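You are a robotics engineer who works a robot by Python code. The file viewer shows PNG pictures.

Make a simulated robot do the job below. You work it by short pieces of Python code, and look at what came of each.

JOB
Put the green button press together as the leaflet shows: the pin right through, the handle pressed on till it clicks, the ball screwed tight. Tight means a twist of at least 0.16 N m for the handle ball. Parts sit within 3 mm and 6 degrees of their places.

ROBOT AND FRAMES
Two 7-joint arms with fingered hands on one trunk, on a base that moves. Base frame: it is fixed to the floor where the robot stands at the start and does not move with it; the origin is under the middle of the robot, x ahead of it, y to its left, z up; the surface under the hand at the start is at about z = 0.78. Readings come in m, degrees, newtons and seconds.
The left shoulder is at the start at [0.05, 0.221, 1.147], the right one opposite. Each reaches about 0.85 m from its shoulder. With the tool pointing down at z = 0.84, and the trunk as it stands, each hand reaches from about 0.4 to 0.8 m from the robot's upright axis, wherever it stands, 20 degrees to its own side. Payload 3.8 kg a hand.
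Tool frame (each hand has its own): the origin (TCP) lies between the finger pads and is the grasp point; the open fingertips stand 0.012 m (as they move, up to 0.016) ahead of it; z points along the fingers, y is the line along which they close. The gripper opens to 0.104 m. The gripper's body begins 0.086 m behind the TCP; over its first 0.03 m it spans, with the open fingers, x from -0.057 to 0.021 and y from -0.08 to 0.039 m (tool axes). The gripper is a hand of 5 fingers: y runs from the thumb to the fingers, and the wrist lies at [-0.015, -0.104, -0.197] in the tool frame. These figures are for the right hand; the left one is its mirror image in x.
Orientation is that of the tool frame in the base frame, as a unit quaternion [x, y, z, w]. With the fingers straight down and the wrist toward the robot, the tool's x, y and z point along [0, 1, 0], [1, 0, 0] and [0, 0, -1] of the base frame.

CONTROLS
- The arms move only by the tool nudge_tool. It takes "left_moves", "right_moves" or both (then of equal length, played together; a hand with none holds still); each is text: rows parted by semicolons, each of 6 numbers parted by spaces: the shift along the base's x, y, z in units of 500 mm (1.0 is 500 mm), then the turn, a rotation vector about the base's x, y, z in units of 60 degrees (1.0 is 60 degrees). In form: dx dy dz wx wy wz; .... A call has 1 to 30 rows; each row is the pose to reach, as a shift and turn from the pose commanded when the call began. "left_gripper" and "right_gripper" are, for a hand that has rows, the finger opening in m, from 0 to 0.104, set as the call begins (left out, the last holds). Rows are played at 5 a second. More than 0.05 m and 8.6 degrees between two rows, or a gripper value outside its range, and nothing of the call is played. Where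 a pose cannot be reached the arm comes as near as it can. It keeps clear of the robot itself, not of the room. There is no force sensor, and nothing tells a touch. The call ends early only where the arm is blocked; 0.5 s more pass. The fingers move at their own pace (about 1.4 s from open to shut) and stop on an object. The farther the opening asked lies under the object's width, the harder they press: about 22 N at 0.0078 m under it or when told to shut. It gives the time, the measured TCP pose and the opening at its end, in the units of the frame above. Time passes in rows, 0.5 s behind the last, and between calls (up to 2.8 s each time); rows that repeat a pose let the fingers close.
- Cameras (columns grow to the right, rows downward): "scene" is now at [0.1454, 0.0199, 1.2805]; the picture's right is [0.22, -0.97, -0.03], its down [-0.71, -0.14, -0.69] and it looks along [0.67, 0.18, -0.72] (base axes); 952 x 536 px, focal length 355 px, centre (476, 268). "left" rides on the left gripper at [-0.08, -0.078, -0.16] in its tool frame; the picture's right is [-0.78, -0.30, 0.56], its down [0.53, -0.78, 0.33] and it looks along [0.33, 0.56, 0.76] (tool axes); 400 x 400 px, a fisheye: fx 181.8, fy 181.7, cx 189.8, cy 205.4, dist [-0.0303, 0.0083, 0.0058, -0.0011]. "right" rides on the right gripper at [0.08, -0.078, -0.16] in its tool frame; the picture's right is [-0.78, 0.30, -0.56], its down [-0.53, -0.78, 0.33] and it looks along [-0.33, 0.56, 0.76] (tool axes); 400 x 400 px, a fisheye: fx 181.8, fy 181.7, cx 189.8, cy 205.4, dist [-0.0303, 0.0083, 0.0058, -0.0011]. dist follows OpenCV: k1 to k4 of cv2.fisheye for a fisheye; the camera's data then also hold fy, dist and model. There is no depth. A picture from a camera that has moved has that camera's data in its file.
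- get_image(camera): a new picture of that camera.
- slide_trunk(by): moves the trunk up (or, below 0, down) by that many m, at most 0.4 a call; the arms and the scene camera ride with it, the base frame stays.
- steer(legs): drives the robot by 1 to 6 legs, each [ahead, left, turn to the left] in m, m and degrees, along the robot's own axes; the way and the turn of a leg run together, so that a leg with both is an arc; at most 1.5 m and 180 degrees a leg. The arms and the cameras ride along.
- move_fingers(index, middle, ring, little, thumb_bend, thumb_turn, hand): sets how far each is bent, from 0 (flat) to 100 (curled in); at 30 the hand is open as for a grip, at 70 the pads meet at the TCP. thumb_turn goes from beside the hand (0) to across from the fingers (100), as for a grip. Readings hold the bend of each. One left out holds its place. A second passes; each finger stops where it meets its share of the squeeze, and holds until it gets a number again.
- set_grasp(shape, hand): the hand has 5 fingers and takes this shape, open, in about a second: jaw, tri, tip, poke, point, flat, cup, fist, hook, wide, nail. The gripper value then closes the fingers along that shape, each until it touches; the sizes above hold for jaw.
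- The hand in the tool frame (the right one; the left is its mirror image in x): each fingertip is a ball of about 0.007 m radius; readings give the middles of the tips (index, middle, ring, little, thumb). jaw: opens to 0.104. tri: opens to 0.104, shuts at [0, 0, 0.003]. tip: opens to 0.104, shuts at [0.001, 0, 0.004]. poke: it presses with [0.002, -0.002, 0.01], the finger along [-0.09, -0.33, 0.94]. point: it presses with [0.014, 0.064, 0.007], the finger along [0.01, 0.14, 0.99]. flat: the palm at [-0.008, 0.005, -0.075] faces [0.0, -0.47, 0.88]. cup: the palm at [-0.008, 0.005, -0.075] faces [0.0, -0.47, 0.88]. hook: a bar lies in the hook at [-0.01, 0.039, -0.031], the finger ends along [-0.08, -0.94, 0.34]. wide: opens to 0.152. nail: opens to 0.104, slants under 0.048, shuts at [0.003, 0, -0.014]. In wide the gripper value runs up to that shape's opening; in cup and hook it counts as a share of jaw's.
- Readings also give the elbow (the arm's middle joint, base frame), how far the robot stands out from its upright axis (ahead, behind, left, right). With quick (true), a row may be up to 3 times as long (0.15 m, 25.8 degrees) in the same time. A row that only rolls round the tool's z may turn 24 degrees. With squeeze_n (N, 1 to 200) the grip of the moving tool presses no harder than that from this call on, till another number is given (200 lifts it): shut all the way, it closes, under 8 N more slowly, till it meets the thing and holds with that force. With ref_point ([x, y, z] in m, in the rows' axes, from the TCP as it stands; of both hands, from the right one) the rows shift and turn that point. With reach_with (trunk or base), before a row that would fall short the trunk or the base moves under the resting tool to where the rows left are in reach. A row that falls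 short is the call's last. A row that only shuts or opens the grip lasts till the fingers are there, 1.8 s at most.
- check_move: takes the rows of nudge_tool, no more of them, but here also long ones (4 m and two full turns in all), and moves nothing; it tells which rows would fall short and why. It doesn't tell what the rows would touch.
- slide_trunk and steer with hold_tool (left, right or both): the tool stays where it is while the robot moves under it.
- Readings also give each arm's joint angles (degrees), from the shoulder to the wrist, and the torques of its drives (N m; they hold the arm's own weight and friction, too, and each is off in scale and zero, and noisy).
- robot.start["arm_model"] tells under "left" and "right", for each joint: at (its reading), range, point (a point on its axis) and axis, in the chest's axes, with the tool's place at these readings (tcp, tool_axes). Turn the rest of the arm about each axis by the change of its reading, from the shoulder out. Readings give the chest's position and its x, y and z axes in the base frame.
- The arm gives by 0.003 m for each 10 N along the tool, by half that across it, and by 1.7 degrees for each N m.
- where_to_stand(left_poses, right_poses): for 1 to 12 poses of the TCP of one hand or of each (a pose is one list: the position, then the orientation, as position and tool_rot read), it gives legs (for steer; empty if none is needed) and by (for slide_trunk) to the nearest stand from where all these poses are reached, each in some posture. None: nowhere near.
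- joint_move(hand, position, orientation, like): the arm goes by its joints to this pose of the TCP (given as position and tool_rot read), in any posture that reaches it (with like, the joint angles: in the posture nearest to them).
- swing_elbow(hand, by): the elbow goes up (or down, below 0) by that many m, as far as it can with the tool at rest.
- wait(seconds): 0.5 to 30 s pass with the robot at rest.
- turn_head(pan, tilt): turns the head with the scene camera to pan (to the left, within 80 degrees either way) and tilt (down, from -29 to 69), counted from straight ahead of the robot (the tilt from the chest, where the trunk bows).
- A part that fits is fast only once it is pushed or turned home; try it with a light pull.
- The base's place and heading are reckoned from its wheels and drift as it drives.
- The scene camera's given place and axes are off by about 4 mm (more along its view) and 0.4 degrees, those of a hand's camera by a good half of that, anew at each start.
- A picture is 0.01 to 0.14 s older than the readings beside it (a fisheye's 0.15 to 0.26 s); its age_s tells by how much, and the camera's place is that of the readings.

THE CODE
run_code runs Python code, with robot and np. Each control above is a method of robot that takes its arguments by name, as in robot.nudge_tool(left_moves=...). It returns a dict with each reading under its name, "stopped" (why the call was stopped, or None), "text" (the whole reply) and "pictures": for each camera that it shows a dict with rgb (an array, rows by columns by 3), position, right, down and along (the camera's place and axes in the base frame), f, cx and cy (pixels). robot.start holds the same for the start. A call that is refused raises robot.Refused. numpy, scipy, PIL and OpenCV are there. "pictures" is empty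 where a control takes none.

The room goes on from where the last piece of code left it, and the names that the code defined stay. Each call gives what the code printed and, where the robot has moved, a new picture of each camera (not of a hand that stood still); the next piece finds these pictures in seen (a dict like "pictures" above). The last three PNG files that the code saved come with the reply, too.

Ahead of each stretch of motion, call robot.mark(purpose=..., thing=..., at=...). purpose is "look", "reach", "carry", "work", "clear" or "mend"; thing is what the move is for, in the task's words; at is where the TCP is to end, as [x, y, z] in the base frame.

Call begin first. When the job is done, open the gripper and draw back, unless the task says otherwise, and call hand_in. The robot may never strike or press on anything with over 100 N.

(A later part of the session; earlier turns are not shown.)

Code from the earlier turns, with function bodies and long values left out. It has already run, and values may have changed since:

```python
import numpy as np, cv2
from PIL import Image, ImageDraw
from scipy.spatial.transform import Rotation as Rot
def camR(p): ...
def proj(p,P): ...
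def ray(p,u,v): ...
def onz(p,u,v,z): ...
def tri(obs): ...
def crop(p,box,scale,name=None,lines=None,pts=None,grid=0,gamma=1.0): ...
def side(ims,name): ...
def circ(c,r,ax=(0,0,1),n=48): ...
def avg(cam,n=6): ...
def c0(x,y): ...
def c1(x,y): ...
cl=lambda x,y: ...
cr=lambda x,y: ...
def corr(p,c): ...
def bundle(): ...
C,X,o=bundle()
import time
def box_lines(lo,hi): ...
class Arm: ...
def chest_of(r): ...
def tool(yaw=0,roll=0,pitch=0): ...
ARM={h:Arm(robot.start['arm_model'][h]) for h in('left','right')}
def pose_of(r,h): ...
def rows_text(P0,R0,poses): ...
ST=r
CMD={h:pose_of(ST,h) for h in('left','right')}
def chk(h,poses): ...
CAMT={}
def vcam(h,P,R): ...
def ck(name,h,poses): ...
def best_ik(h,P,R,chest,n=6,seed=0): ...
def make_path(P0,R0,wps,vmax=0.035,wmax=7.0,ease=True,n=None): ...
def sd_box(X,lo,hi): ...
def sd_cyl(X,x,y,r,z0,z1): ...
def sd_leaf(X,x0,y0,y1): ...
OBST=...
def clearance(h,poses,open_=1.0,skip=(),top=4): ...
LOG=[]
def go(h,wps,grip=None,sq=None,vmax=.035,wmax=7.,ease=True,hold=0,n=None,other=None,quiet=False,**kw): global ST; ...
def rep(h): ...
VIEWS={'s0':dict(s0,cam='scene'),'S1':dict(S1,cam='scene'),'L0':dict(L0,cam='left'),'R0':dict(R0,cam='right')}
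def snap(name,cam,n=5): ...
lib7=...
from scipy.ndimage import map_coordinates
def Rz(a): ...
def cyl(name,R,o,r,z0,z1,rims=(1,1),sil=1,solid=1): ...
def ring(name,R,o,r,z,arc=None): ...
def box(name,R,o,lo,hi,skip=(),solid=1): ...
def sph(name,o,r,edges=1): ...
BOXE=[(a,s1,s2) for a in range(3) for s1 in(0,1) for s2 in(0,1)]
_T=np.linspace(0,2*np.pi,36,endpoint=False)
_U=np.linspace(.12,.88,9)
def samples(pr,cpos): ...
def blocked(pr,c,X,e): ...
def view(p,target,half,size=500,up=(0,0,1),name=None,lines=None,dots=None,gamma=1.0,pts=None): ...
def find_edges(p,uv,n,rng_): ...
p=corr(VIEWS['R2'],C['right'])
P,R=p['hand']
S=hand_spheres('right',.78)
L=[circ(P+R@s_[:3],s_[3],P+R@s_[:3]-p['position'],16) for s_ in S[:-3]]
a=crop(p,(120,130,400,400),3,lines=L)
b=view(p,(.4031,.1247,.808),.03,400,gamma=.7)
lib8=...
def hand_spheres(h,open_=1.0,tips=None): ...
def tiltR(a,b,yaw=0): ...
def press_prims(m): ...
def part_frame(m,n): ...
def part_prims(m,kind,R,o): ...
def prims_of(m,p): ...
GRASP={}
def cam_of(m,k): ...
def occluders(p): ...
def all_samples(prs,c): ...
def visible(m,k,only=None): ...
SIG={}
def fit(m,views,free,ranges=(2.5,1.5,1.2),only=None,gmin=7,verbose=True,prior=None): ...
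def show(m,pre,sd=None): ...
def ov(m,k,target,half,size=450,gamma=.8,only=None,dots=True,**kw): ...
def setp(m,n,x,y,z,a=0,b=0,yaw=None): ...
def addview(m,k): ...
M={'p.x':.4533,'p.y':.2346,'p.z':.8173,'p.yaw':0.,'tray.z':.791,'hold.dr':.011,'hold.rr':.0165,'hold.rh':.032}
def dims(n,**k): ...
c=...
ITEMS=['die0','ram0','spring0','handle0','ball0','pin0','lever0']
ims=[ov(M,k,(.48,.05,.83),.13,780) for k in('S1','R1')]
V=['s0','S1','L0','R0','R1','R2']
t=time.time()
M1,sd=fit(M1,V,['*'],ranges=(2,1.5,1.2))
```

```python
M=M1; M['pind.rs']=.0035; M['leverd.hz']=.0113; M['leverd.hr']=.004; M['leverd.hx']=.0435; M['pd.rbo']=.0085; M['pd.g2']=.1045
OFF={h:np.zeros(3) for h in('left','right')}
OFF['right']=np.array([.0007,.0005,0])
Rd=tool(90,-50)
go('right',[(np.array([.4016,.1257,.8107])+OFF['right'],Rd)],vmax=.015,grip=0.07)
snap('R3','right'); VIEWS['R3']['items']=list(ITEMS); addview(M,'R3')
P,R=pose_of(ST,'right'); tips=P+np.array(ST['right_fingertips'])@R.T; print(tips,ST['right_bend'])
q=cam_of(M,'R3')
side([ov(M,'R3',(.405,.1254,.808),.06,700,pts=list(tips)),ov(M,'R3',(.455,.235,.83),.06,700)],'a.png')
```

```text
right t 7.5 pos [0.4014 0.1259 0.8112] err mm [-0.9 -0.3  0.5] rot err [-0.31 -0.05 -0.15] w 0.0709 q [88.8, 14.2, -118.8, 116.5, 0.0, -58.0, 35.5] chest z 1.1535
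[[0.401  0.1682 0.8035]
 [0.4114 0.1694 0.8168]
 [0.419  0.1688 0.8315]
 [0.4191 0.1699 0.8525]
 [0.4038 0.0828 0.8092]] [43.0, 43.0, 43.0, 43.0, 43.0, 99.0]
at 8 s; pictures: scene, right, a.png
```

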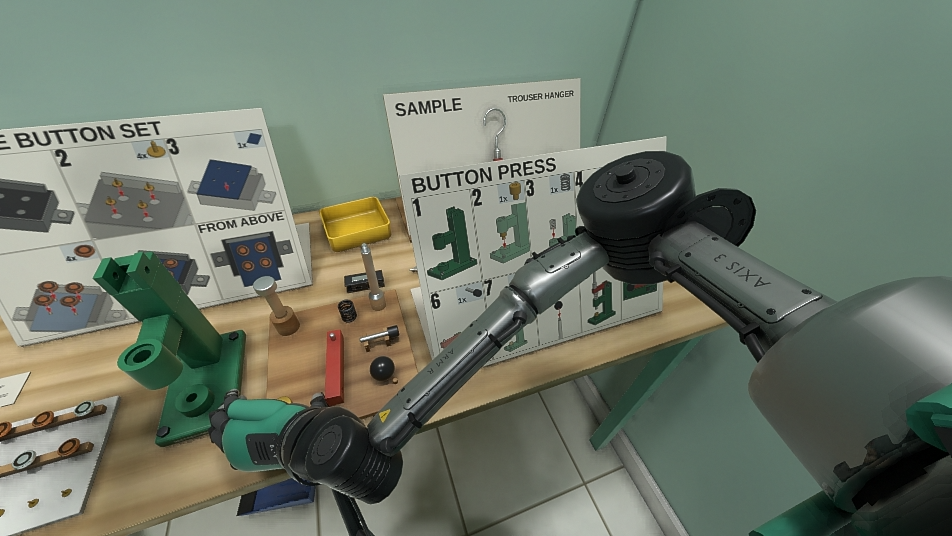

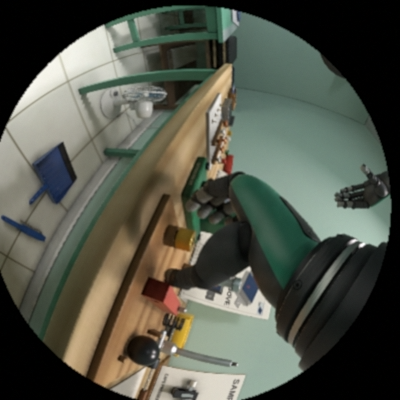

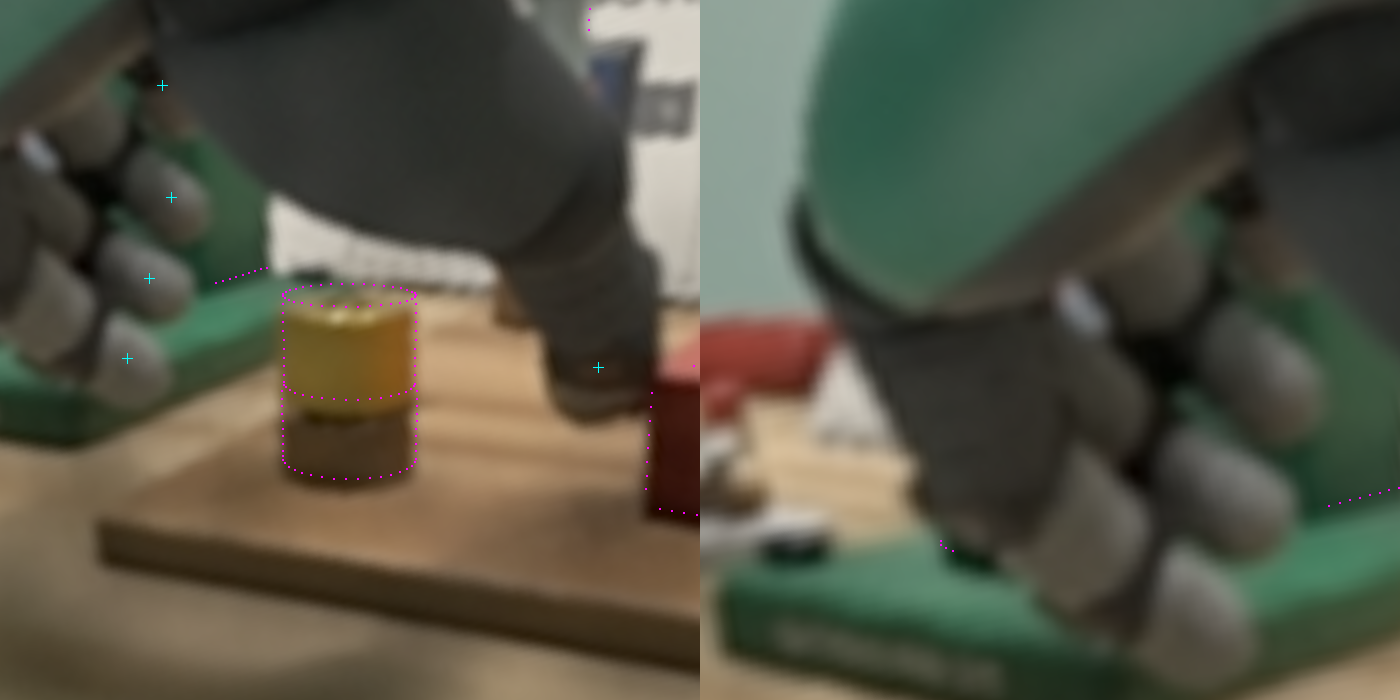

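```python
VIEWS['R0']['hand']=pose_of(robot.start,'right')
for k in('R0','R1','R2','R3'):
    p=VIEWS[k]; P,R=p['hand']; print(k,(R.T@(p['position']-P)*1000).round(1),np.degrees(Rot.from_matrix((camR(p)@R).T@CAMT['right']['R']).as_rotvec()).round(2))
    if 'st' in p:
        Pf,Rf,_,_=ARM['right'].fk(np.radians(p['st']['right_joint angles']),chest_of(p['st'])); print('   fk-read',((Pf-P)*1000).round(1),np.degrees(Rot.from_matrix(Rf@R.T).as_rotvec()).round(2),p['st']['chest position'],p['st']['chest axes'][0],p['st']['robot x, y, heading'])
snap('S3','scene'); VIEWS['S3']['items']=list(ITEMS); addview(M,'S3')
for k in('S1','S2','S3'): print(k,VIEWS[k]['position'],VIEWS[k]['along'])
a=VIEWS['S1']['rgb'].mean(2)
for k in('S2','S3'):
    b=VIEWS[k]['rgb'].mean(2)
    print(k,[np.round(cv2.phaseCorrelate(a[y:y+110,x:x+130],b[y:y+110,x:x+130],cv2.createHanningWindow((130,110),cv2.CV_64F))[0],2) for x,y in((90,130),(400,100),(90,250),(280,230))])
```

```text
R0 [  80.1  -78.8 -159.2] [-0.01  0.   -0.  ]
R1 [  81.4  -75.5 -159.7] [ 0.09 -0.1   0.13]
   fk-read [0.  0.8 1.1] [-0.04 -0.09 -0.05] [0.0109, 0.0002, 1.153] [0.9901, -0.0001, -0.1407] [-0.0021, 0.0015, 0.0]
R2 [  79.3  -78.4 -158.9] [0.   0.08 0.02]
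   fk-read [ 0.2 -0.2  0.8] [ 0.02  0.07 -0.03] [0.0108, 0.0001, 1.1524] [0.99, 0.0, -0.1411] [-0.0021, 0.0015, 0.0]
R3 [  80.7  -77.7 -157.5] [ 0.11  0.04 -0.  ]
   fk-read [ 0.9  0.3 -0.1] [-0.    0.01 -0.12] [0.0109, 0.0008, 1.1535] [0.9901, 0.0, -0.14] [-0.0021, 0.0015, 0.0]
S1 [ 0.1427 -0.0297  1.2815] [ 0.6471 -0.2689 -0.7134]
S2 [ 0.1428 -0.0296  1.2815] [ 0.647  -0.269  -0.7135]
S3 [ 0.1424 -0.0294  1.2826] [ 0.6478 -0.2691 -0.7127]
S2 [array([ 0.51, -0.11]), array([ 0.71, -0.09]), array([ 0.52, -0.1 ]), array([ 0.52, -0.16])]
S3 [array([1.39, 1.05]), array([0.48, 1.08]), array([1.34, 0.57]), array([0.7, 0.6])]
at 8 s; pictures: none, as the robot has not moved
```

```python
import re
src=open('lib.py').read().replace("return .0007 if k[-1] in'012' else .0003","return .0012 if k[-1] in'012' else .0005"); open('lib.py','w').write(src)
_keep=(GRASP,SIG); exec(src); GRASP,SIG=_keep
SIG.update({'pind.rs':1e-5,'leverd.hz':1e-5,'leverd.hr':1e-5,'leverd.hx':1e-5})
print(seen['right']['position'],VIEWS['R3']['position'],seen['right']['along'],VIEWS['R3']['along'])
V=['s0','S1','L0','R0','R1','R2','R3']
M1,sd=fit(M,['R3'],['v_R3.*'],ranges=(3,2))
M1,sd=fit(M1,V,['*'],ranges=(2,1.2))
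show(M1,['p','tray','die0','died','scene','left','right']+['v_'+k for k in V],sd)
side([ov(M1,'R3',(.405,.1254,.808),.04,500,pts=list(tips)),ov(M1,'R3',(.48,.02,.84),.11,500),ov(M1,'R2',(.405,.1254,.808),.04,500)],'a.png')
```

```text
[0.2286 0.0489 0.8509] [0.2286 0.0489 0.8509] [ 0.7997  0.5516 -0.2372] [ 0.7997  0.5516 -0.2372]
median px: {'R3': (626, 0.49)}
median px: {'s0': (1443, 0.17), 'S1': (1415, 0.19), 'L0': (1246, 0.29), 'R0': (1308, 0.24), 'R1': (1254, 0.21), 'R2': (826, 0.28), 'R3': (609, 0.27)}
p x=454.8(0.7) y=235.5(0.8) z=813.6(0.9) yaw=0.5(0.2)
tray z=787.9(0.9)
die0 x=404.8(0.6) y=125.4(0.7) z=817.0(0.9) a=-0.0(0.2) b=-0.0(0.2)
died r=11.4(0.1) h=15.5(0.3) rs=5.0(4.0) hs=12.0(4.0)
scene c0=0.6(1.5) c1=-0.2(1.7) c2=-4.3(1.9) c3=-3.3(0.9) c4=1.5(1.0) c5=-0.5(1.1)
left c0=2.1(2.2) c1=6.0(2.0) c2=1.0(2.0) c3=1.0(1.1) c4=0.2(1.0) c5=0.4(1.3)
right c0=2.2(1.8) c1=2.3(1.3) c2=-3.8(1.4) c3=0.3(0.8) c4=-0.5(0.7) c5=1.5(0.8)
v_s0 c0=0.2(1.0) c1=0.1(1.0) c2=-0.0(0.9) c3=0.2(0.4) c4=0.0(0.4) c5=-0.1(0.4)
v_S1 c0=-0.2(1.0) c1=-0.1(1.0) c2=-0.1(0.9) c3=-0.2(0.4) c4=-0.0(0.4) c5=0.1(0.4)
v_L0 c0=0.2(1.2) c1=0.5(1.2) c2=0.1(1.2) c3=0.0(0.5) c4=0.0(0.5) c5=0.0(0.5)
v_R0 c0=-0.8(1.0) c1=-0.7(1.0) c2=-0.5(1.0) c3=0.3(0.5) c4=-0.3(0.5) c5=-0.2(0.4)
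v_R1 c0=1.4(0.9) c1=1.9(1.0) c2=1.0(0.9) c3=-0.8(0.4) c4=0.6(0.4) c5=-0.2(0.3)
v_R2 c0=-0.9(0.9) c1=-0.2(1.0) c2=-0.3(0.9) c3=-0.2(0.4) c4=-0.7(0.4) c5=0.4(0.4)
v_R3 c0=0.5(1.0) c1=-0.8(1.0) c2=-0.5(0.9) c3=0.7(0.4) c4=0.5(0.4) c5=0.0(0.4)
at 8 s; pictures: a.png
```

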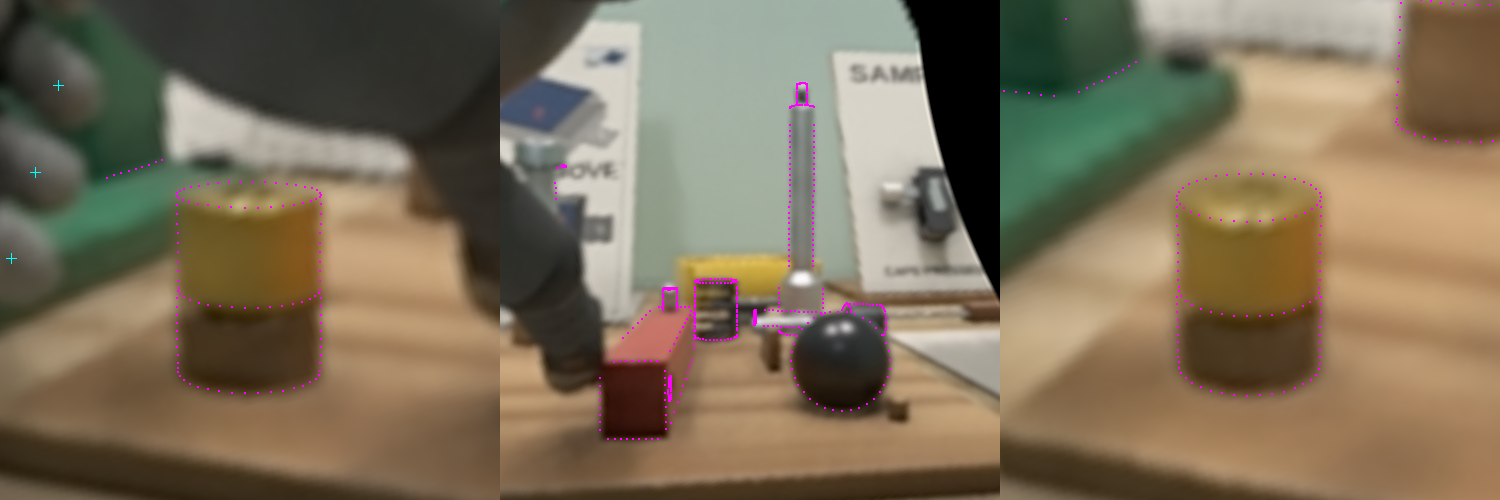

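```python
M=M1
go('right',[(CMD['right'][0]+[0,0,-.0016],Rd)])
def fingers(h,**k):
    global ST
    r=robot.move_fingers(hand=h,**k); ST=r; LOG.append(r); P,R=pose_of(r,h)
    print('stopped',r['stopped'],'bend',r[h+'_bend'],'w',r[h+'_gripper_width'],'\n',P+np.array(r[h+'_fingertips'])@R.T); return r
fingers('right',index=67,middle=67,thumb_bend=67)
snap('R4','right'); VIEWS['R4']['items']=list(ITEMS); addview(M,'R4')
M,sd=fit(M,['R4'],['v_R4.*'],ranges=(3,2,1.2)); show(M,['v_R4'])
side([ov(M,'R4',(.405,.1254,.808),.04,600),ov(M,'R4',(.405,.1254,.808),.04,600,dots=False)],'a.png')
```

```text
right t 8.0 pos [0.4021 0.1255 0.81  ] err mm [-0.2 -0.7  0.9] rot err [-0.31 -0.05 -0.15] w 0.0709 q [88.6, 14.2, -118.8, 116.4, -0.3, -57.9, 35.5] chest z 1.1535
stopped None bend [53.0, 53.0, 43.0, 43.0, 67.0, 100.0] w 0.026 
 [[0.4027 0.1486 0.799 ]
 [0.415  0.1491 0.8143]
 [0.4207 0.1642 0.8293]
 [0.4207 0.1654 0.8502]
 [0.4035 0.1065 0.8055]]
median px: {'R4': (580, 0.37)}
v_R4 c0=-2.4 c1=0.4 c2=1.0 c3=-0.4 c4=-0.1 c5=1.6
at 9 s; pictures: scene, right, a.png
```

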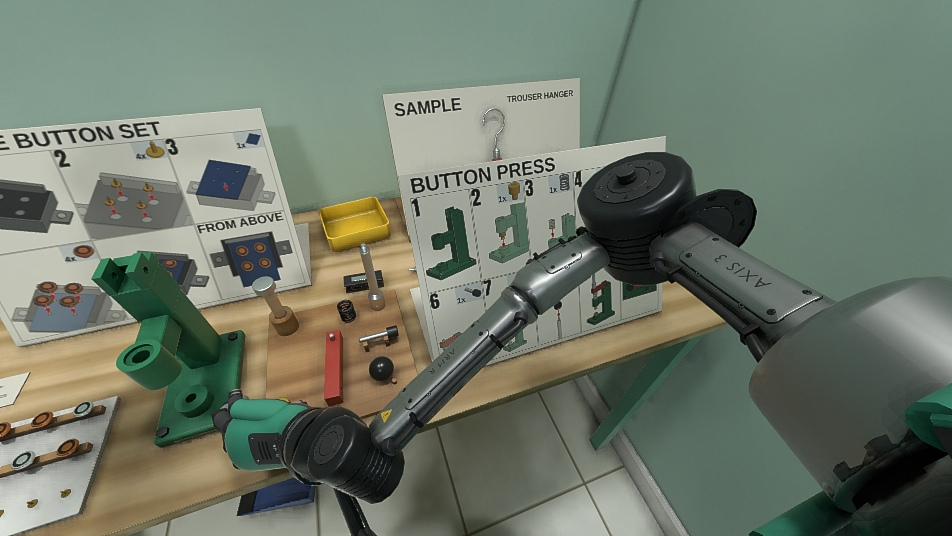

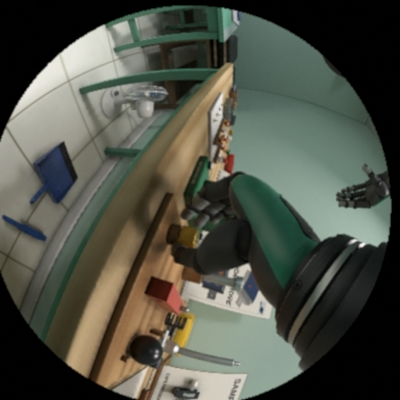

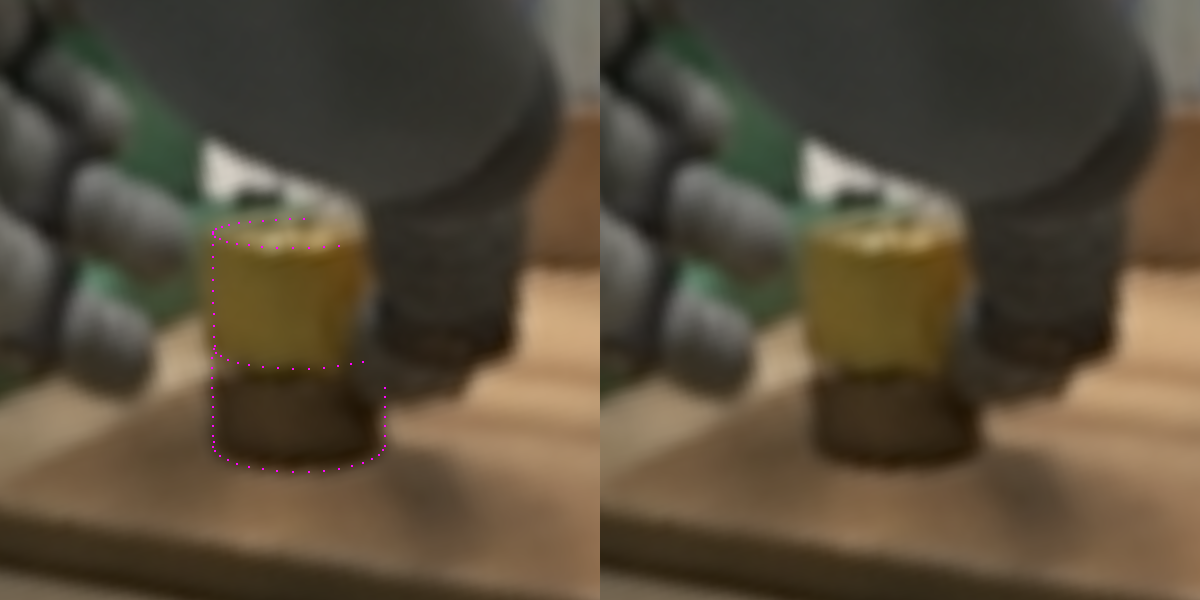

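```python
print(ST['text'][ST['text'].find('right_position'):][:700])
snap('R5','right'); VIEWS['R5']['items']=list(ITEMS); addview(M,'R5')
print(VIEWS['R4']['position'],VIEWS['R5']['position'])
M,sd=fit(M,['R5'],['v_R5.*'],ranges=(3,2,1.2)); show(M,['v_R5'])
side([ov(M,'R5',(.405,.1254,.808),.04,600,gamma=.6),ov(M,'R5',(.405,.1254,.83),.08,600,dots=False,gamma=.6)],'a.png')
```

```text
right_position: [0.4029, 0.1214, 0.809]
right_tool_rot: [0.002, 0.906, -0.005, 0.424]
right_gripper_width: 0.026
right_shape: fingers
right_bend: [53.0, 53.0, 43.0, 43.0, 67.0, 100.0]
right_fingertips: [[0.0078, 0.0273, 0.006], [-0.0118, 0.0278, 0.0056], [-0.027, 0.0428, 0.0002], [-0.0431, 0.0438, -0.0132], [0.0023, -0.0149, 0.0028]]
right_joint angles: [88.7, 14.5, -118.9, 116.6, -0.2, -58.1, 35.5]
right_joint torques: [13.06, -3.77, 10.37, 3.17, -1.12, 0.89, 0.17]
right_elbow: [0.3332, -0.2685, 1.0862]
trunk travel left (down, up): [-0.225, 0.231]
robot x, y, heading: [-0.0021, 0.0013, 0.0]
stands out: [0.536, 0.333, 0.531, 0.339]
chest position: [0.0106, -0.0012, 1.1537]
chest axes: [[0.9
[0.227  0.0458 0.8505] [0.227  0.0458 0.8505]
median px: {'R5': (582, 0.37)}
v_R5 c0=-2.4 c1=0.3 c2=0.9 c3=-0.4 c4=-0.1 c5=1.6
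at 9 s; pictures: a.png
```

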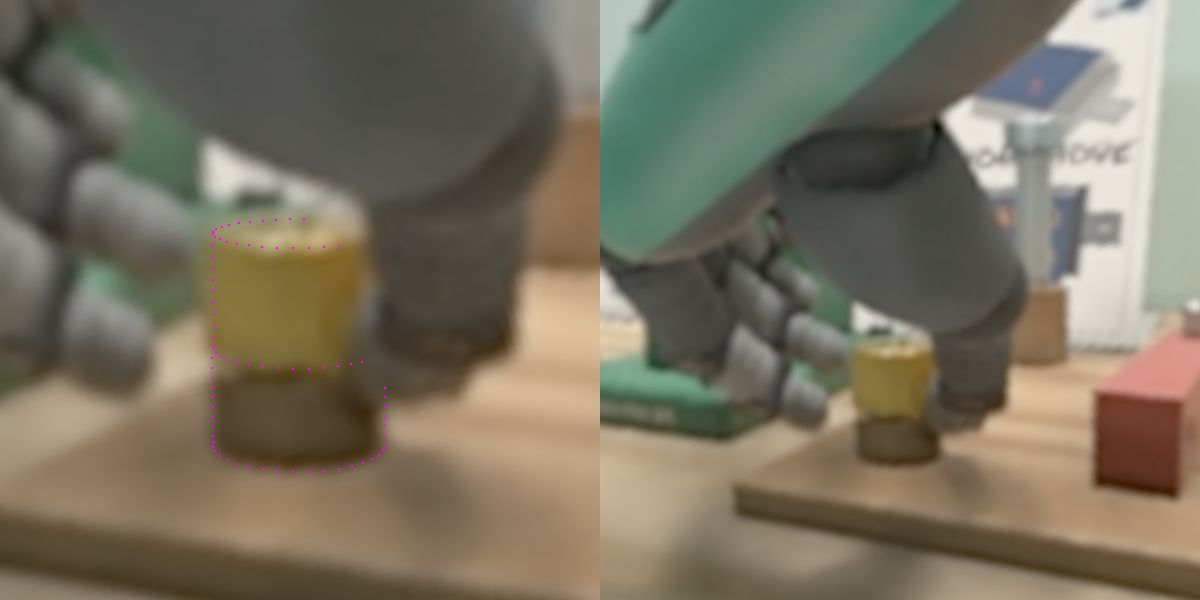

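```python
for r_ in LOG[-3:]: print(r_['right_joint torques'],r_['right_position'])
robot.mark(purpose="mend", thing="die", at=[0.402,0.1255,0.8095])
fingers('right',thumb_bend=63); rep('right'); print(ST['right_joint torques'],ST['right_fingertips'])
```

```text
[12.53, -0.7, 8.73, 3.29, -0.84, 0.01, 0.09] [0.4014, 0.1259, 0.8112]
[12.16, -0.07, 8.5, 3.06, -0.83, 0.0, 0.06] [0.4021, 0.1255, 0.81]
[13.06, -3.77, 10.37, 3.17, -1.12, 0.89, 0.17] [0.4029, 0.1214, 0.809]
stopped None bend [62.0, 66.0, 43.0, 43.0, 61.0, 99.0] w 0.0209 
 [[0.4024 0.1417 0.8031]
 [0.4127 0.1371 0.8159]
 [0.4198 0.1695 0.8311]
 [0.4199 0.1706 0.852 ]
 [0.4026 0.1051 0.805 ]]
right t 10.6 pos [0.4022 0.1267 0.8106] err mm [-0.1  0.5  1.5] rot err [-0.16 -0.05 -0.2 ] w 0.0209 q [88.6, 14.2, -118.8, 116.4, -0.3, -57.9, 35.5] chest z 1.1533
[12.47, 0.79, 8.01, 2.41, -0.49, -0.47, 0.02] [[0.0056, 0.015, 0.0049], [-0.0108, 0.0104, 0.0046], [-0.027, 0.0428, 0.0002], [-0.0431, 0.0438, -0.0132], [0.004, -0.0216, 0.004]]
at 11 s; pictures: scene, right
```

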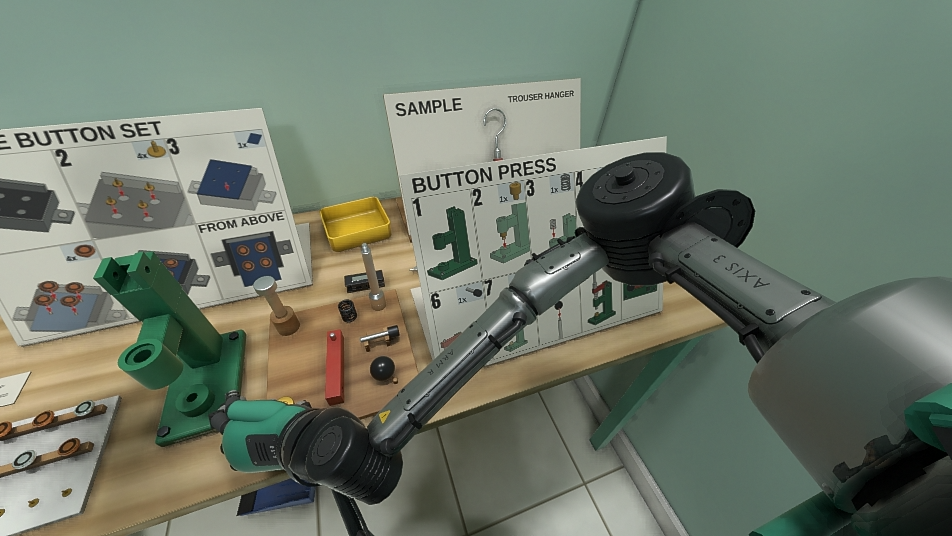

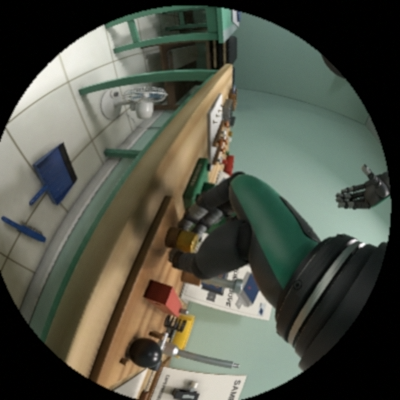

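```python
def newview(k,cam,items,n=5,stand=None):
    snap(k,cam,n); VIEWS[k]['items']=list(items); addview(M,k)
    if stand: VIEWS[k]['stand']=stand
newview('R6','right',ITEMS); VIEWS['R6']['drop']=['die','diestem']
M,sd=fit(M,['R6'],['v_R6.*'],ranges=(3,2,1.2)); show(M,['v_R6'])
VIEWS['R6']['drop']=[]
side([ov(M,'R6',(.405,.1254,.808),.04,600,gamma=.6),ov(M,'R6',(.405,.1254,.808),.04,600,dots=False,gamma=.6)],'a.png')
```

```text
median px: {'R6': (559, 0.31)}
v_R6 c0=-0.7 c1=1.4 c2=0.4 c3=-1.4 c4=-0.3 c5=0.1
at 11 s; pictures: a.png
```

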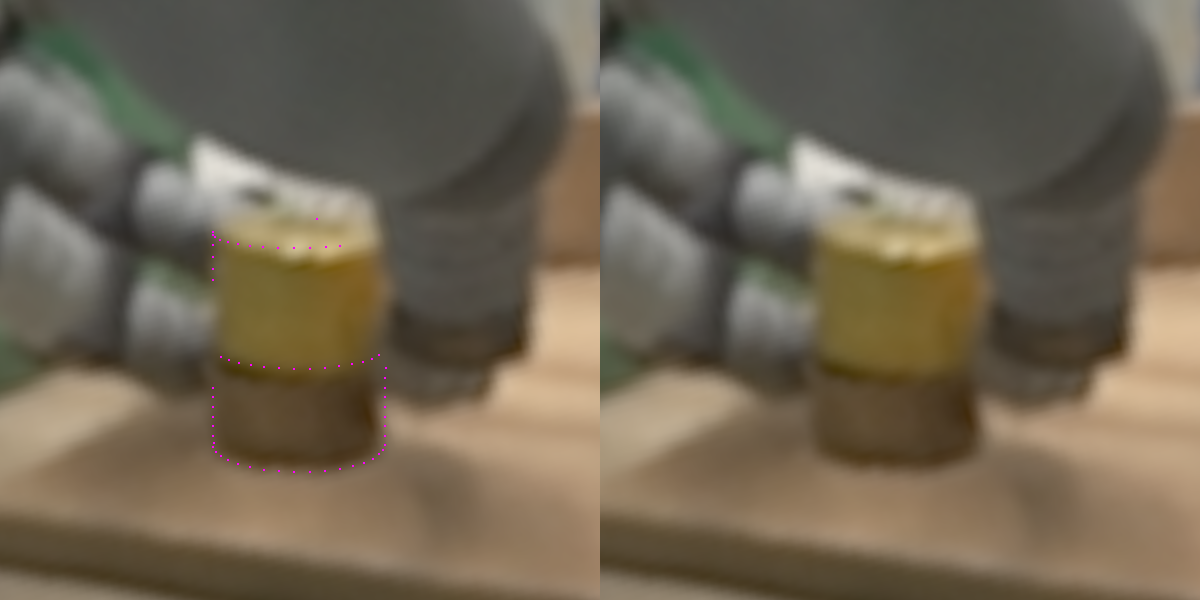

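```python
def grip(h,w,sq=None,rows=1):
    global ST
    a={h+'_moves':'; '.join(['0 0 0 0 0 0']*rows),h+'_gripper':w}
    if sq is not None: a['squeeze_n']=sq
    r=robot.nudge_tool(**a); ST=r; LOG.append({k:v for k,v in r.items() if k!='pictures'}); rep(h)
    print('  bend',r[h+'_bend'],'tips',r[h+'_fingertips'],'tq',r[h+'_joint torques'],r['stopped'])
    return r
grip('right',0.034)
grip('right',0.0,sq=10)
newview('R7','right',ITEMS); VIEWS['R7']['drop']=['die','diestem']
M,sd=fit(M,['R7'],['v_R7.*'],ranges=(3,2,1.2)); show(M,['v_R7'])
VIEWS['R7']['drop']=[]
side([ov(M,'R7',(.405,.1254,.808),.04,600,gamma=.6),ov(M,'R7',(.405,.1254,.808),.04,600,dots=False,gamma=.6)],'a.png')
```

```text
right t 12.1 pos [0.4033 0.1255 0.8088] err mm [ 1.  -0.7 -0.3] rot err [-0.16 -0.05 -0.2 ] w 0.0347 q [88.6, 14.3, -118.8, 116.4, -0.3, -57.9, 35.5] chest z 1.1533
  bend [57.0, 57.0, 40.0, 43.0, 58.0, 100.0] tips [[0.0058, 0.0242, 0.0042], [-0.0103, 0.0238, 0.0037], [-0.0278, 0.0456, -0.0002], [-0.0416, 0.0429, -0.0127], [0.0011, -0.0258, 0.0035]] tq [12.44, -1.66, 8.91, 3.15, -0.78, -0.09, 0.1] None
right t 13.5 pos [0.4032 0.1255 0.8086] err mm [ 0.9 -0.7 -0.5] rot err [-0.31 -0.05 -0.15] w 0.0176 q [88.6, 14.3, -118.9, 116.4, -0.3, -57.9, 35.5] chest z 1.1533
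  bend [63.0, 64.0, 68.0, 44.0, 63.0, 100.0] tips [[0.0054, 0.0149, 0.0048], [-0.0117, 0.0146, 0.0038], [-0.0272, 0.0101, -0.0005], [-0.0433, 0.0435, -0.0126], [-0.0005, -0.017, 0.0033]] tq [12.31, -0.18, 9.34, 2.76, -0.87, -0.06, 0.02] None
median px: {'R7': (536, 0.34)}
v_R7 c0=-1.6 c1=0.7 c2=1.1 c3=-0.4 c4=-0.2 c5=0.9
at 14 s; pictures: scene, right, a.png
```

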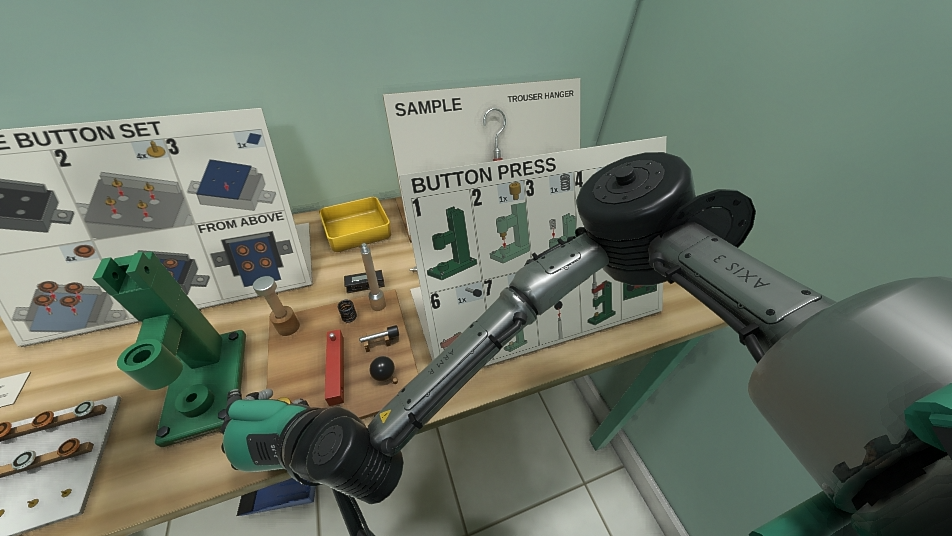

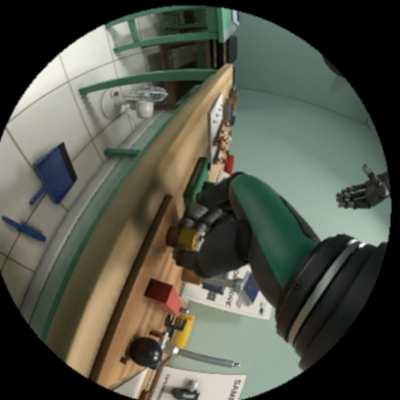

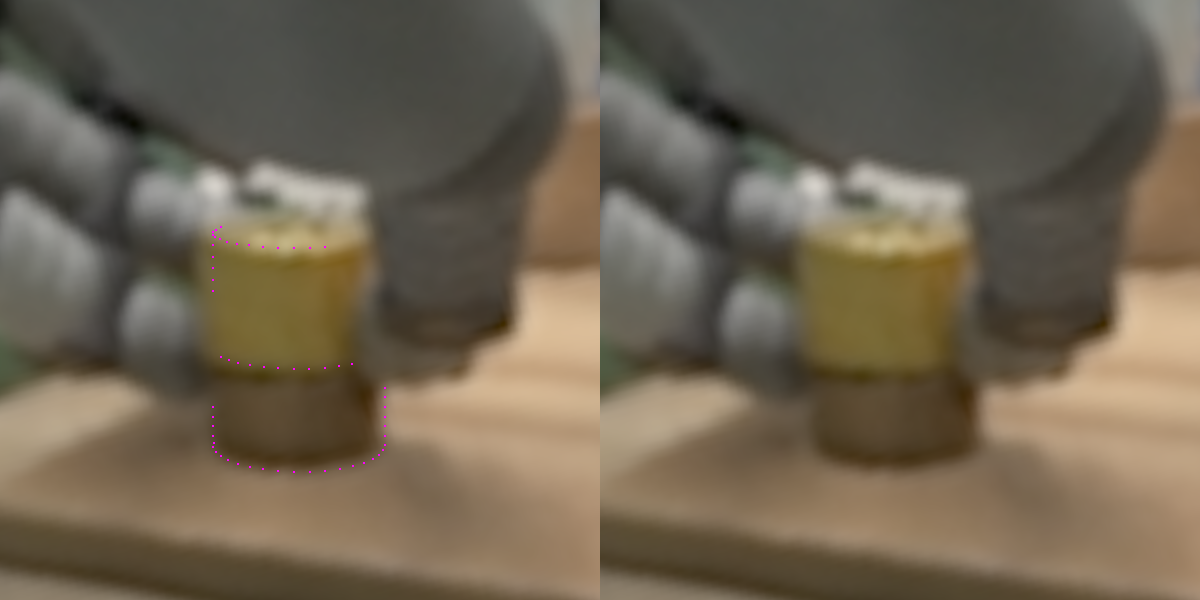

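```python
robot.mark(purpose="carry", thing="die", at=[0.452,0.235,0.826])
def hand_from_view(m,k):
    """tool pose that goes with the fitted camera pose of view k"""
    p=VIEWS[k]; h=p['cam']; c=np.array([m['v_%s.c%d'%(k,i)] for i in range(6)]); q=corr(p,c)
    R=camR(q).T@CAMT[h]['R']; return q['position']-R@MOUNT[h],R
MOUNT={'right':np.array([.0803,-.0783,-.1595]),'left':np.array([-.0803,-.0783,-.1597])}
for k in('R2','R3','R6','R7'): print(k,hand_from_view(M,k)[0],VIEWS[k]['hand'][0])
print(CMD['right'][0])
P0=CMD['right'][0].copy()
go('right',[(P0+[0,0,.031],Rd)],vmax=.007)
newview('R8','right',[i for i in ITEMS if i!='die0'])
M,sd=fit(M,['R8'],['v_R8.*'],ranges=(3,2,1.2)); show(M,['v_R8']); print(hand_from_view(M,'R8')[0],ST['right_fingertips'])
side([ov(M,'R8',(.405,.1254,.835),.04,600,gamma=.6,pts=[(.4048,.1254,.817+.031),(.4048,.1254,.788+.031)])],'a.png')
```

```text
R2 [0.385  0.1253 0.8647] [0.3841 0.1245 0.8649]
R3 [0.4031 0.1261 0.8103] [0.4014 0.1259 0.8112]
R6 [0.4019 0.1276 0.8082] [0.4022 0.1267 0.8106]
R7 [0.4024 0.1264 0.8079] [0.4032 0.1255 0.8086]
[0.4023 0.1262 0.8091]
right t 15.0 pos [0.404  0.1263 0.8406] err mm [1.7 0.1 0.5] rot err [-0.16 -0.05 -0.2 ] w 0.0164 q [91.9, 15.4, -116.2, 119.8, 4.6, -58.8, 33.2] chest z 1.1533
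median px: {'R8': (692, 0.34)}
v_R8 c0=-1.5 c1=1.2 c2=0.1 c3=-1.1 c4=-0.5 c5=0.3
[0.4026 0.127  0.8368] [[0.0059, 0.0123, 0.004], [-0.0111, 0.0145, 0.0042], [-0.0267, 0.0084, -0.0004], [-0.0433, 0.0435, -0.0126], [0.0008, -0.0159, 0.0031]]
at 15 s; pictures: scene, right, a.png
```

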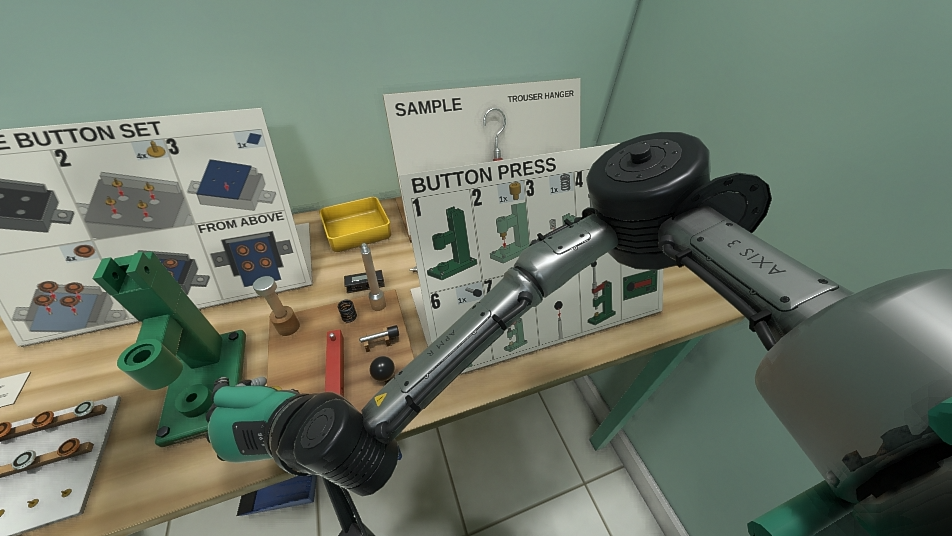

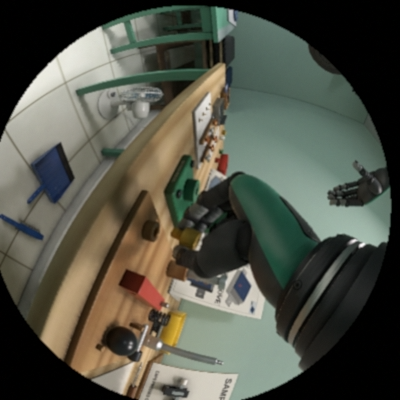

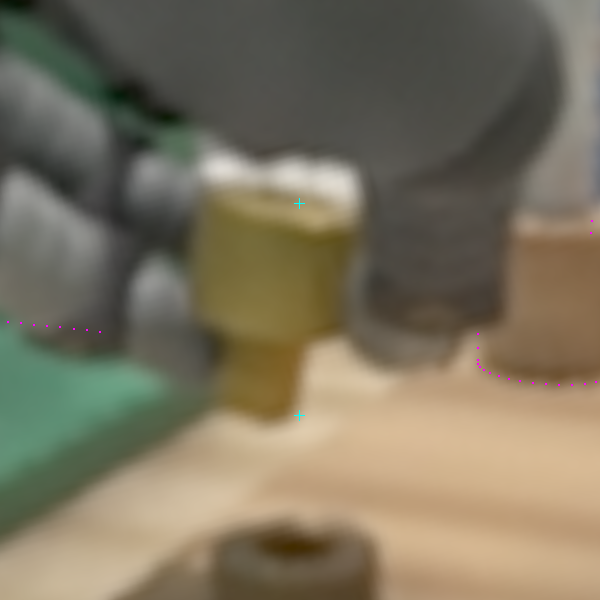

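```python
src=open('lib.py').read().replace("return .0012 if k[-1] in'012' else .0005","return .0018 if k[-1] in'012' else .0009"); open('lib.py','w').write(src)
_keep=(GRASP,SIG); exec(src); GRASP,SIG=_keep
for k in('R2','R3','R7','R8'):
    if k=='R7': VIEWS[k]['drop']=['die','diestem']
    M,sd=fit(M,[k],['v_%s.*'%k],ranges=(1.5,),verbose=False); st=VIEWS[k]['st']
    print(k,'view',hand_from_view(M,k)[0],'read',VIEWS[k]['hand'][0],'fk',ARM['right'].fk(np.radians(st['right_joint angles']),chest_of(st))[0])
ax,ay=M['p.x'],M['p.y']
tg=np.array([.445,.2355,.822]); HR=hand_spheres('right',[.12,.15,.03,.7,.17]); WR=np.array([.452,.2355,.84])+HR[:,:3]@Rd.T
cands=[]
for az in(110,120,130):
  for dd in(.17,.2):
    cp=tg+[dd*np.cos(np.radians(az)),dd*np.sin(np.radians(az)),.035]
    for yaw in(-90,-80,-70,-60):
      for roll in(60,70,80):
        Rl=tool(yaw,roll); P=cp-Rl@MOUNT['left']; q=vcam('left',P,Rl); uv=proj(q,np.array([tg,tg+[0,0,.06],tg+[.01,0,-.02]]))
        off=np.degrees(np.arccos((tg-cp)@q['along']/np.linalg.norm(tg-cp)))
        HL=hand_spheres('left',.4); WL=P+HL[:,:3]@Rl.T
        dR=(np.linalg.norm(WL[:,None]-WR[None],axis=2)-HL[:,3,None]-HR[None,:,3]).min()
        cl_=clearance('left',[(P,Rl)],.4,top=1)[0]
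        if off<52 and dR>.03 and cl_[1]>18: cands.append((off,az,dd,yaw,roll,P,round(dR*1000),cl_,uv[0].round()))
cands.sort(key=lambda t:t[0])
for c in cands[:14]: print(c)
```

```text
R2 view [0.3851 0.1253 0.8646] read [0.3841 0.1245 0.8649] fk [0.3843 0.1243 0.8657]
R3 view [0.403  0.126  0.8105] read [0.4014 0.1259 0.8112] fk [0.4023 0.1262 0.8111]
R7 view [0.4027 0.1264 0.8077] read [0.4032 0.1255 0.8086] fk [0.4014 0.1241 0.8094]
R8 view [0.4026 0.127  0.8368] read [0.404  0.1263 0.8406] fk [0.4016 0.1252 0.8405]
(np.float64(45.90499556675984), 130, 0.2, -60, 60, array([0.5101, 0.4101, 0.8467]), 44, ('plate', 20, 0), array([168.,  65.]))
(np.float64(45.904995566759844), 120, 0.2, -70, 60, array([0.5395, 0.3962, 0.8467]), 43, ('plate', 25, 0), array([168.,  65.]))
(np.float64(45.90499556675986), 110, 0.2, -80, 60, array([0.5659, 0.3773, 0.8467]), 44, ('plate', 20, 0), array([168.,  65.]))
(np.float64(47.825757765386534), 130, 0.2, -60, 70, array([0.5093, 0.4097, 0.8778]), 37, ('plate', 43, 0), array([173.,  58.]))
(np.float64(47.825757765386555), 110, 0.2, -80, 70, array([0.565 , 0.3772, 0.8778]), 39, ('plate', 20, 0), array([173.,  58.]))
(np.float64(47.825757765386555), 120, 0.2, -70, 70, array([0.5386, 0.3958, 0.8778]), 38, ('plate', 25, 0), array([173.,  58.]))
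(np.float64(49.99138782833354), 120, 0.2, -70, 80, array([0.5327, 0.3937, 0.9083]), 33, ('plate', 25, 0), array([176.,  51.]))
(np.float64(49.99138782833354), 130, 0.2, -60, 80, array([0.5039, 0.4065, 0.9083]), 31, ('plate', 43, 0), array([176.,  51.]))
(np.float64(49.991387828333565), 110, 0.2, -80, 80, array([0.5588, 0.3761, 0.9083]), 37, ('plate', 20, 0), array([176.,  51.]))
at 15 s; pictures: none, as the robot has not moved
```

```python
o=robot.get_image(camera='right'); print(o['text'],o['taken'],o['pictures']['right']['position'],o['pictures']['right']['along'],o['pictures']['right']['age_s']); print(VIEWS['R8']['position'],VIEWS['R8']['along'],VIEWS['R8']['age_s'])
newview('R9','right',[i for i in ITEMS if i!='die0'])
M,sd=fit(M,['R9'],['v_R9.*'],ranges=(3,2,1.2)); show(M,['v_R9','v_R8'],sd); print(hand_from_view(M,'R9')[0])
print(np.abs(VIEWS['R9']['rgb']-VIEWS['R8']['rgb']).mean())
for k in('R1','R2','R3','R6','R7','R8'):
    p=VIEWS[k]; R=camR(p).T@CAMT['right']['R']; print(k,'camera-derived',p['position']-R@MOUNT['right'],'reading',p['hand'][0],'rot diff',np.degrees(Rot.from_matrix(R@p['hand'][1].T).as_rotvec()).round(2),'fit-vs-reading',np.degrees(Rot.from_matrix(hand_from_view(M,k)[1]@p['hand'][1].T).as_rotvec()).round(2))
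side([ov(M,'R9',(.47,.03,.83),.11,650),ov(M,'R9',(.45,.22,.83),.08,650)],'a.png')
wL=[((.50,.42,1.0),tool(-30,30)),((.5386,.3958,.878),tool(-70,70))]
ck('left','left',wL)
```

```text
taken  [0.2288 0.0491 0.8797] [ 0.7995  0.5523 -0.236 ] 0.188
[0.2288 0.0491 0.8797] [ 0.7995  0.5523 -0.236 ] 0.188
median px: {'R9': (693, 0.33)}
v_R9 c0=-1.7(1.0) c1=0.8(1.1) c2=0.6(0.9) c3=-1.3(0.3) c4=-0.5(0.3) c5=0.4(0.3)
v_R8 c0=-1.6 c1=0.8 c2=0.5 c3=-1.2 c4=-0.5 c5=0.4
[0.4026 0.127  0.8367]
1.1978708333333334
R1 camera-derived [0.4257 0.0605 0.9902] reading [0.4247 0.0583 0.9903] rot diff [-0.08 -0.06 -0.16] fit-vs-reading [-0.17  0.05 -0.2 ]
R2 camera-derived [0.3852 0.1244 0.8651] reading [0.3841 0.1245 0.8649] rot diff [ 0.01  0.08 -0.01] fit-vs-reading [0.04 0.08 0.03]
R3 camera-derived [0.4027 0.1262 0.8094] reading [0.4014 0.1259 0.8112] rot diff [-0.07  0.04 -0.08] fit-vs-reading [-0.    0.01 -0.08]
R6 camera-derived [0.4022 0.1277 0.8099] reading [0.4022 0.1267 0.8106] rot diff [-0.01  0.05  0.12] fit-vs-reading [-0.07  0.12  0.15]
R7 camera-derived [0.402  0.1257 0.8087] reading [0.4032 0.1255 0.8086] rot diff [ 0.18  0.06 -0.13] fit-vs-reading [ 0.08  0.07 -0.03]
R8 camera-derived [0.4029 0.1266 0.8383] reading [0.404  0.1263 0.8406] rot diff [-0.04  0.09 -0.03] fit-vs-reading [-0.08  0.13  0.06]
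left : every row is in reach
at 15 s; pictures: scene, a.png
```

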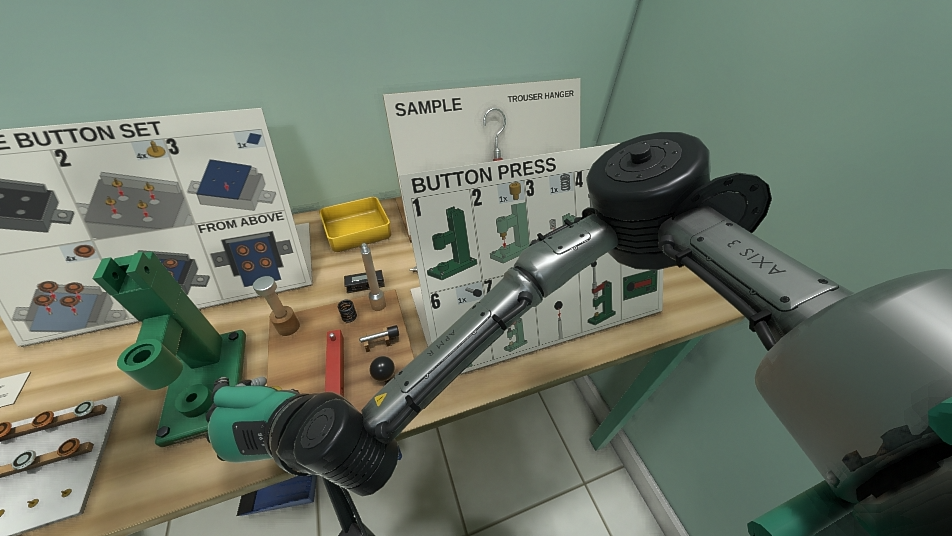

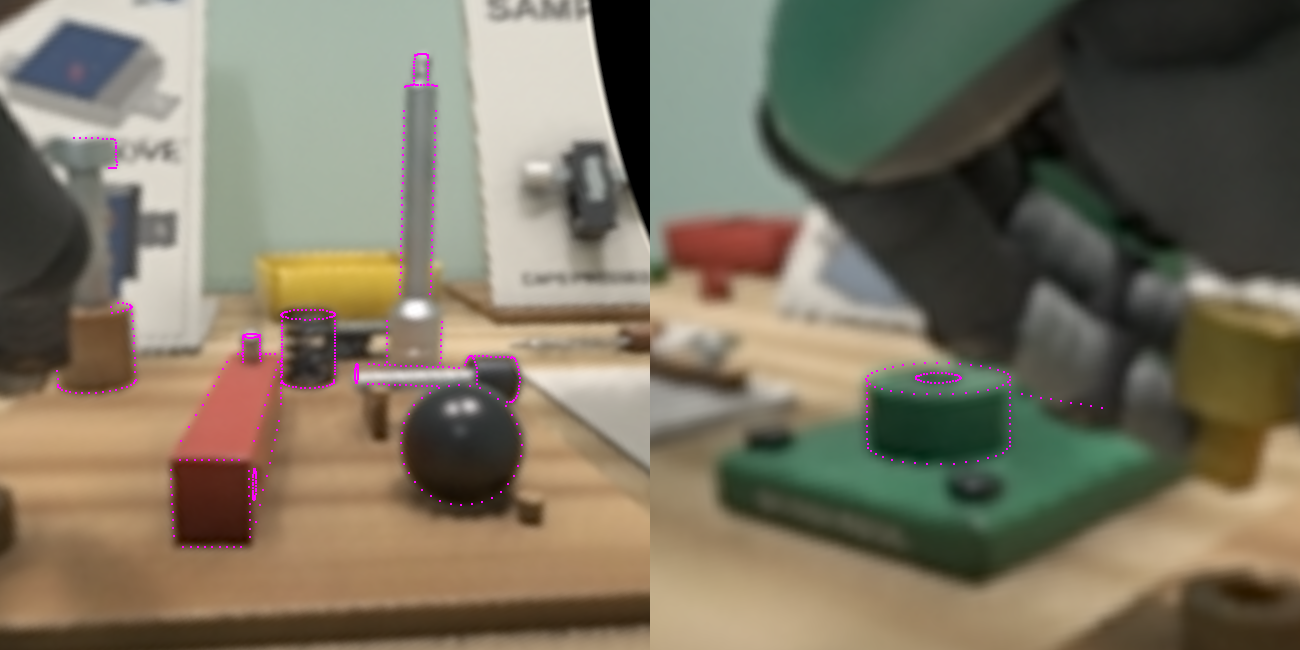

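```python
OBST['boss']=lambda X:sd_cyl(X,ax,ay,.0187,.78,.8136); OBST['guide']=lambda X:sd_cyl(X,ax,ay,.020,.878,.922); OBST['base']=lambda X:sd_box(X,(.416,.191,.78),(.567,.281,.800))
OBST['column']=lambda X:sd_box(X,(.513,ay-.019,.78),(.558,ay+.02,.99)); OBST['tray']=lambda X:sd_box(X,(.371,-.054,.78),(.58,.155,.788)); OBST['table']=lambda X:sd_box(X,(.337,-.65,.75),(.9,.78,.781)); OBST.pop('die')
wR=[((.400,.195,.841),Rd),((.415,.228,.841),Rd),((.445,.2325,.841),Rd)]
nL=len(make_path(*CMD['left'],wL)); pr=make_path(*CMD['right'],wR,n=nL); pl=make_path(*CMD['left'],wL)
print(nL,clearance('right',pr,[.12,.15,.03,.7,.17]),clearance('left',pl,.6))
HL=hand_spheres('left',.8)
print('hands',min((np.linalg.norm((a[0]+HL[:,:3]@a[1].T)[:,None]-(b[0]+HR[:,:3]@b[1].T)[None],axis=2)-HL[:,3,None]-HR[None,:,3]).min() for a,b in zip(pl,pr)))
```

```text
17 [('guide', -3, 16), ('arm', 8, 16), ('boss', 13, 16), ('base', 26, 12)] [('plate', 25, 16), ('table', 55, 16), ('column', 66, 16), ('arm', 74, 16)]
hands 0.04247337612452253
at 15 s; pictures: none, as the robot has not moved
```

```python
for P in([.445,.2325,.841],[.4545,.2327,.838],[.4545,.2327,.828]):
    W=np.array(P)+HR[:,:3]@Rd.T; d=OBST['guide'](W)-HR[:,3]; i=np.argsort(d)[:4]; print(P,[(int(j),HR[j].round(3).tolist(),round(d[j]*1000)) for j in i])
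print(pr[-1])
```

```text
[0.445, 0.2325, 0.841] [(36, [-0.028, 0.027, -0.018, 0.009], -3), (35, [-0.028, 0.027, -0.018, 0.008], -1), (34, [-0.028, 0.021, -0.012, 0.008], 0), (37, [-0.028, 0.032, -0.028, 0.009], 3)]
[0.4545, 0.2327, 0.838] [(36, [-0.028, 0.027, -0.018, 0.009], -1), (37, [-0.028, 0.032, -0.028, 0.009], 1), (35, [-0.028, 0.027, -0.018, 0.008], 1), (34, [-0.028, 0.021, -0.012, 0.008], 3)]
[0.4545, 0.2327, 0.828] [(37, [-0.028, 0.032, -0.028, 0.009], 5), (60, [-0.048, 0.02, -0.088, 0.014], 7), (59, [-0.048, 0.022, -0.082, 0.01], 8), (38, [-0.028, 0.037, -0.038, 0.009], 8)]
(array([0.445 , 0.2325, 0.841 ]), array([[-0.6428,  0.    ,  0.766 ],
       [ 0.    ,  1.    , -0.    ],
       [-0.766 ,  0.    , -0.6428]]))
at 15 s; pictures: none, as the robot has not moved
```

```python
M['died.hs']=.013; M['died.rs']=.005
def withprior(m,**k):
    m=dict(m); m.update(k); return m
setp(M,'die1',.4030,.1275,.8465,a=np.radians(6),b=np.radians(2)); VIEWS['R9']['items'].append('die1')
SIG.update({'die1.x':.002,'die1.y':.002,'die1.a':.1,'die1.b':.06,'died.hs':.002,'died.rs':.001})
_occ=occluders
def occluders(p,shrink=.004):
    S=_occ(p).copy()
    if len(S): S[:,3]-=shrink
    return S
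M,sd=fit(M,['R9'],['die1.*','died.hs','died.rs'],ranges=(2.5,1.5,1.2),only=['die','diestem'],gmin=5); show(M,['die1','died'],sd)
Ph,Rh=hand_from_view(M,'R9'); tips=Ph+np.array(ST['right_fingertips'])@Rh.T; Rq,oq=part_frame(M,'die1'); loc=(tips-oq)@Rq
print('tips in die frame: radial',np.hypot(loc[:,0],loc[:,1])*1000,'z',loc[:,2]*1000)
side([ov(M,'R9',(.405,.1254,.835),.03,500,gamma=.6)],'a.png')
```

```text
median px: {'R9': (95, 0.19)}
die1 x=403.5(1.5) y=126.6(0.7) z=848.1(0.3) a=8.6(1.0) b=1.5(1.0)
died r=11.4 h=15.5 rs=5.5(0.2) hs=13.1(0.4)
tips in die frame: radial [ 9.8742 16.9945 18.8204 50.9016 17.4115] z [-20.1813  -7.509    8.3125  23.2703 -11.3616]
at 15 s; pictures: a.png
```

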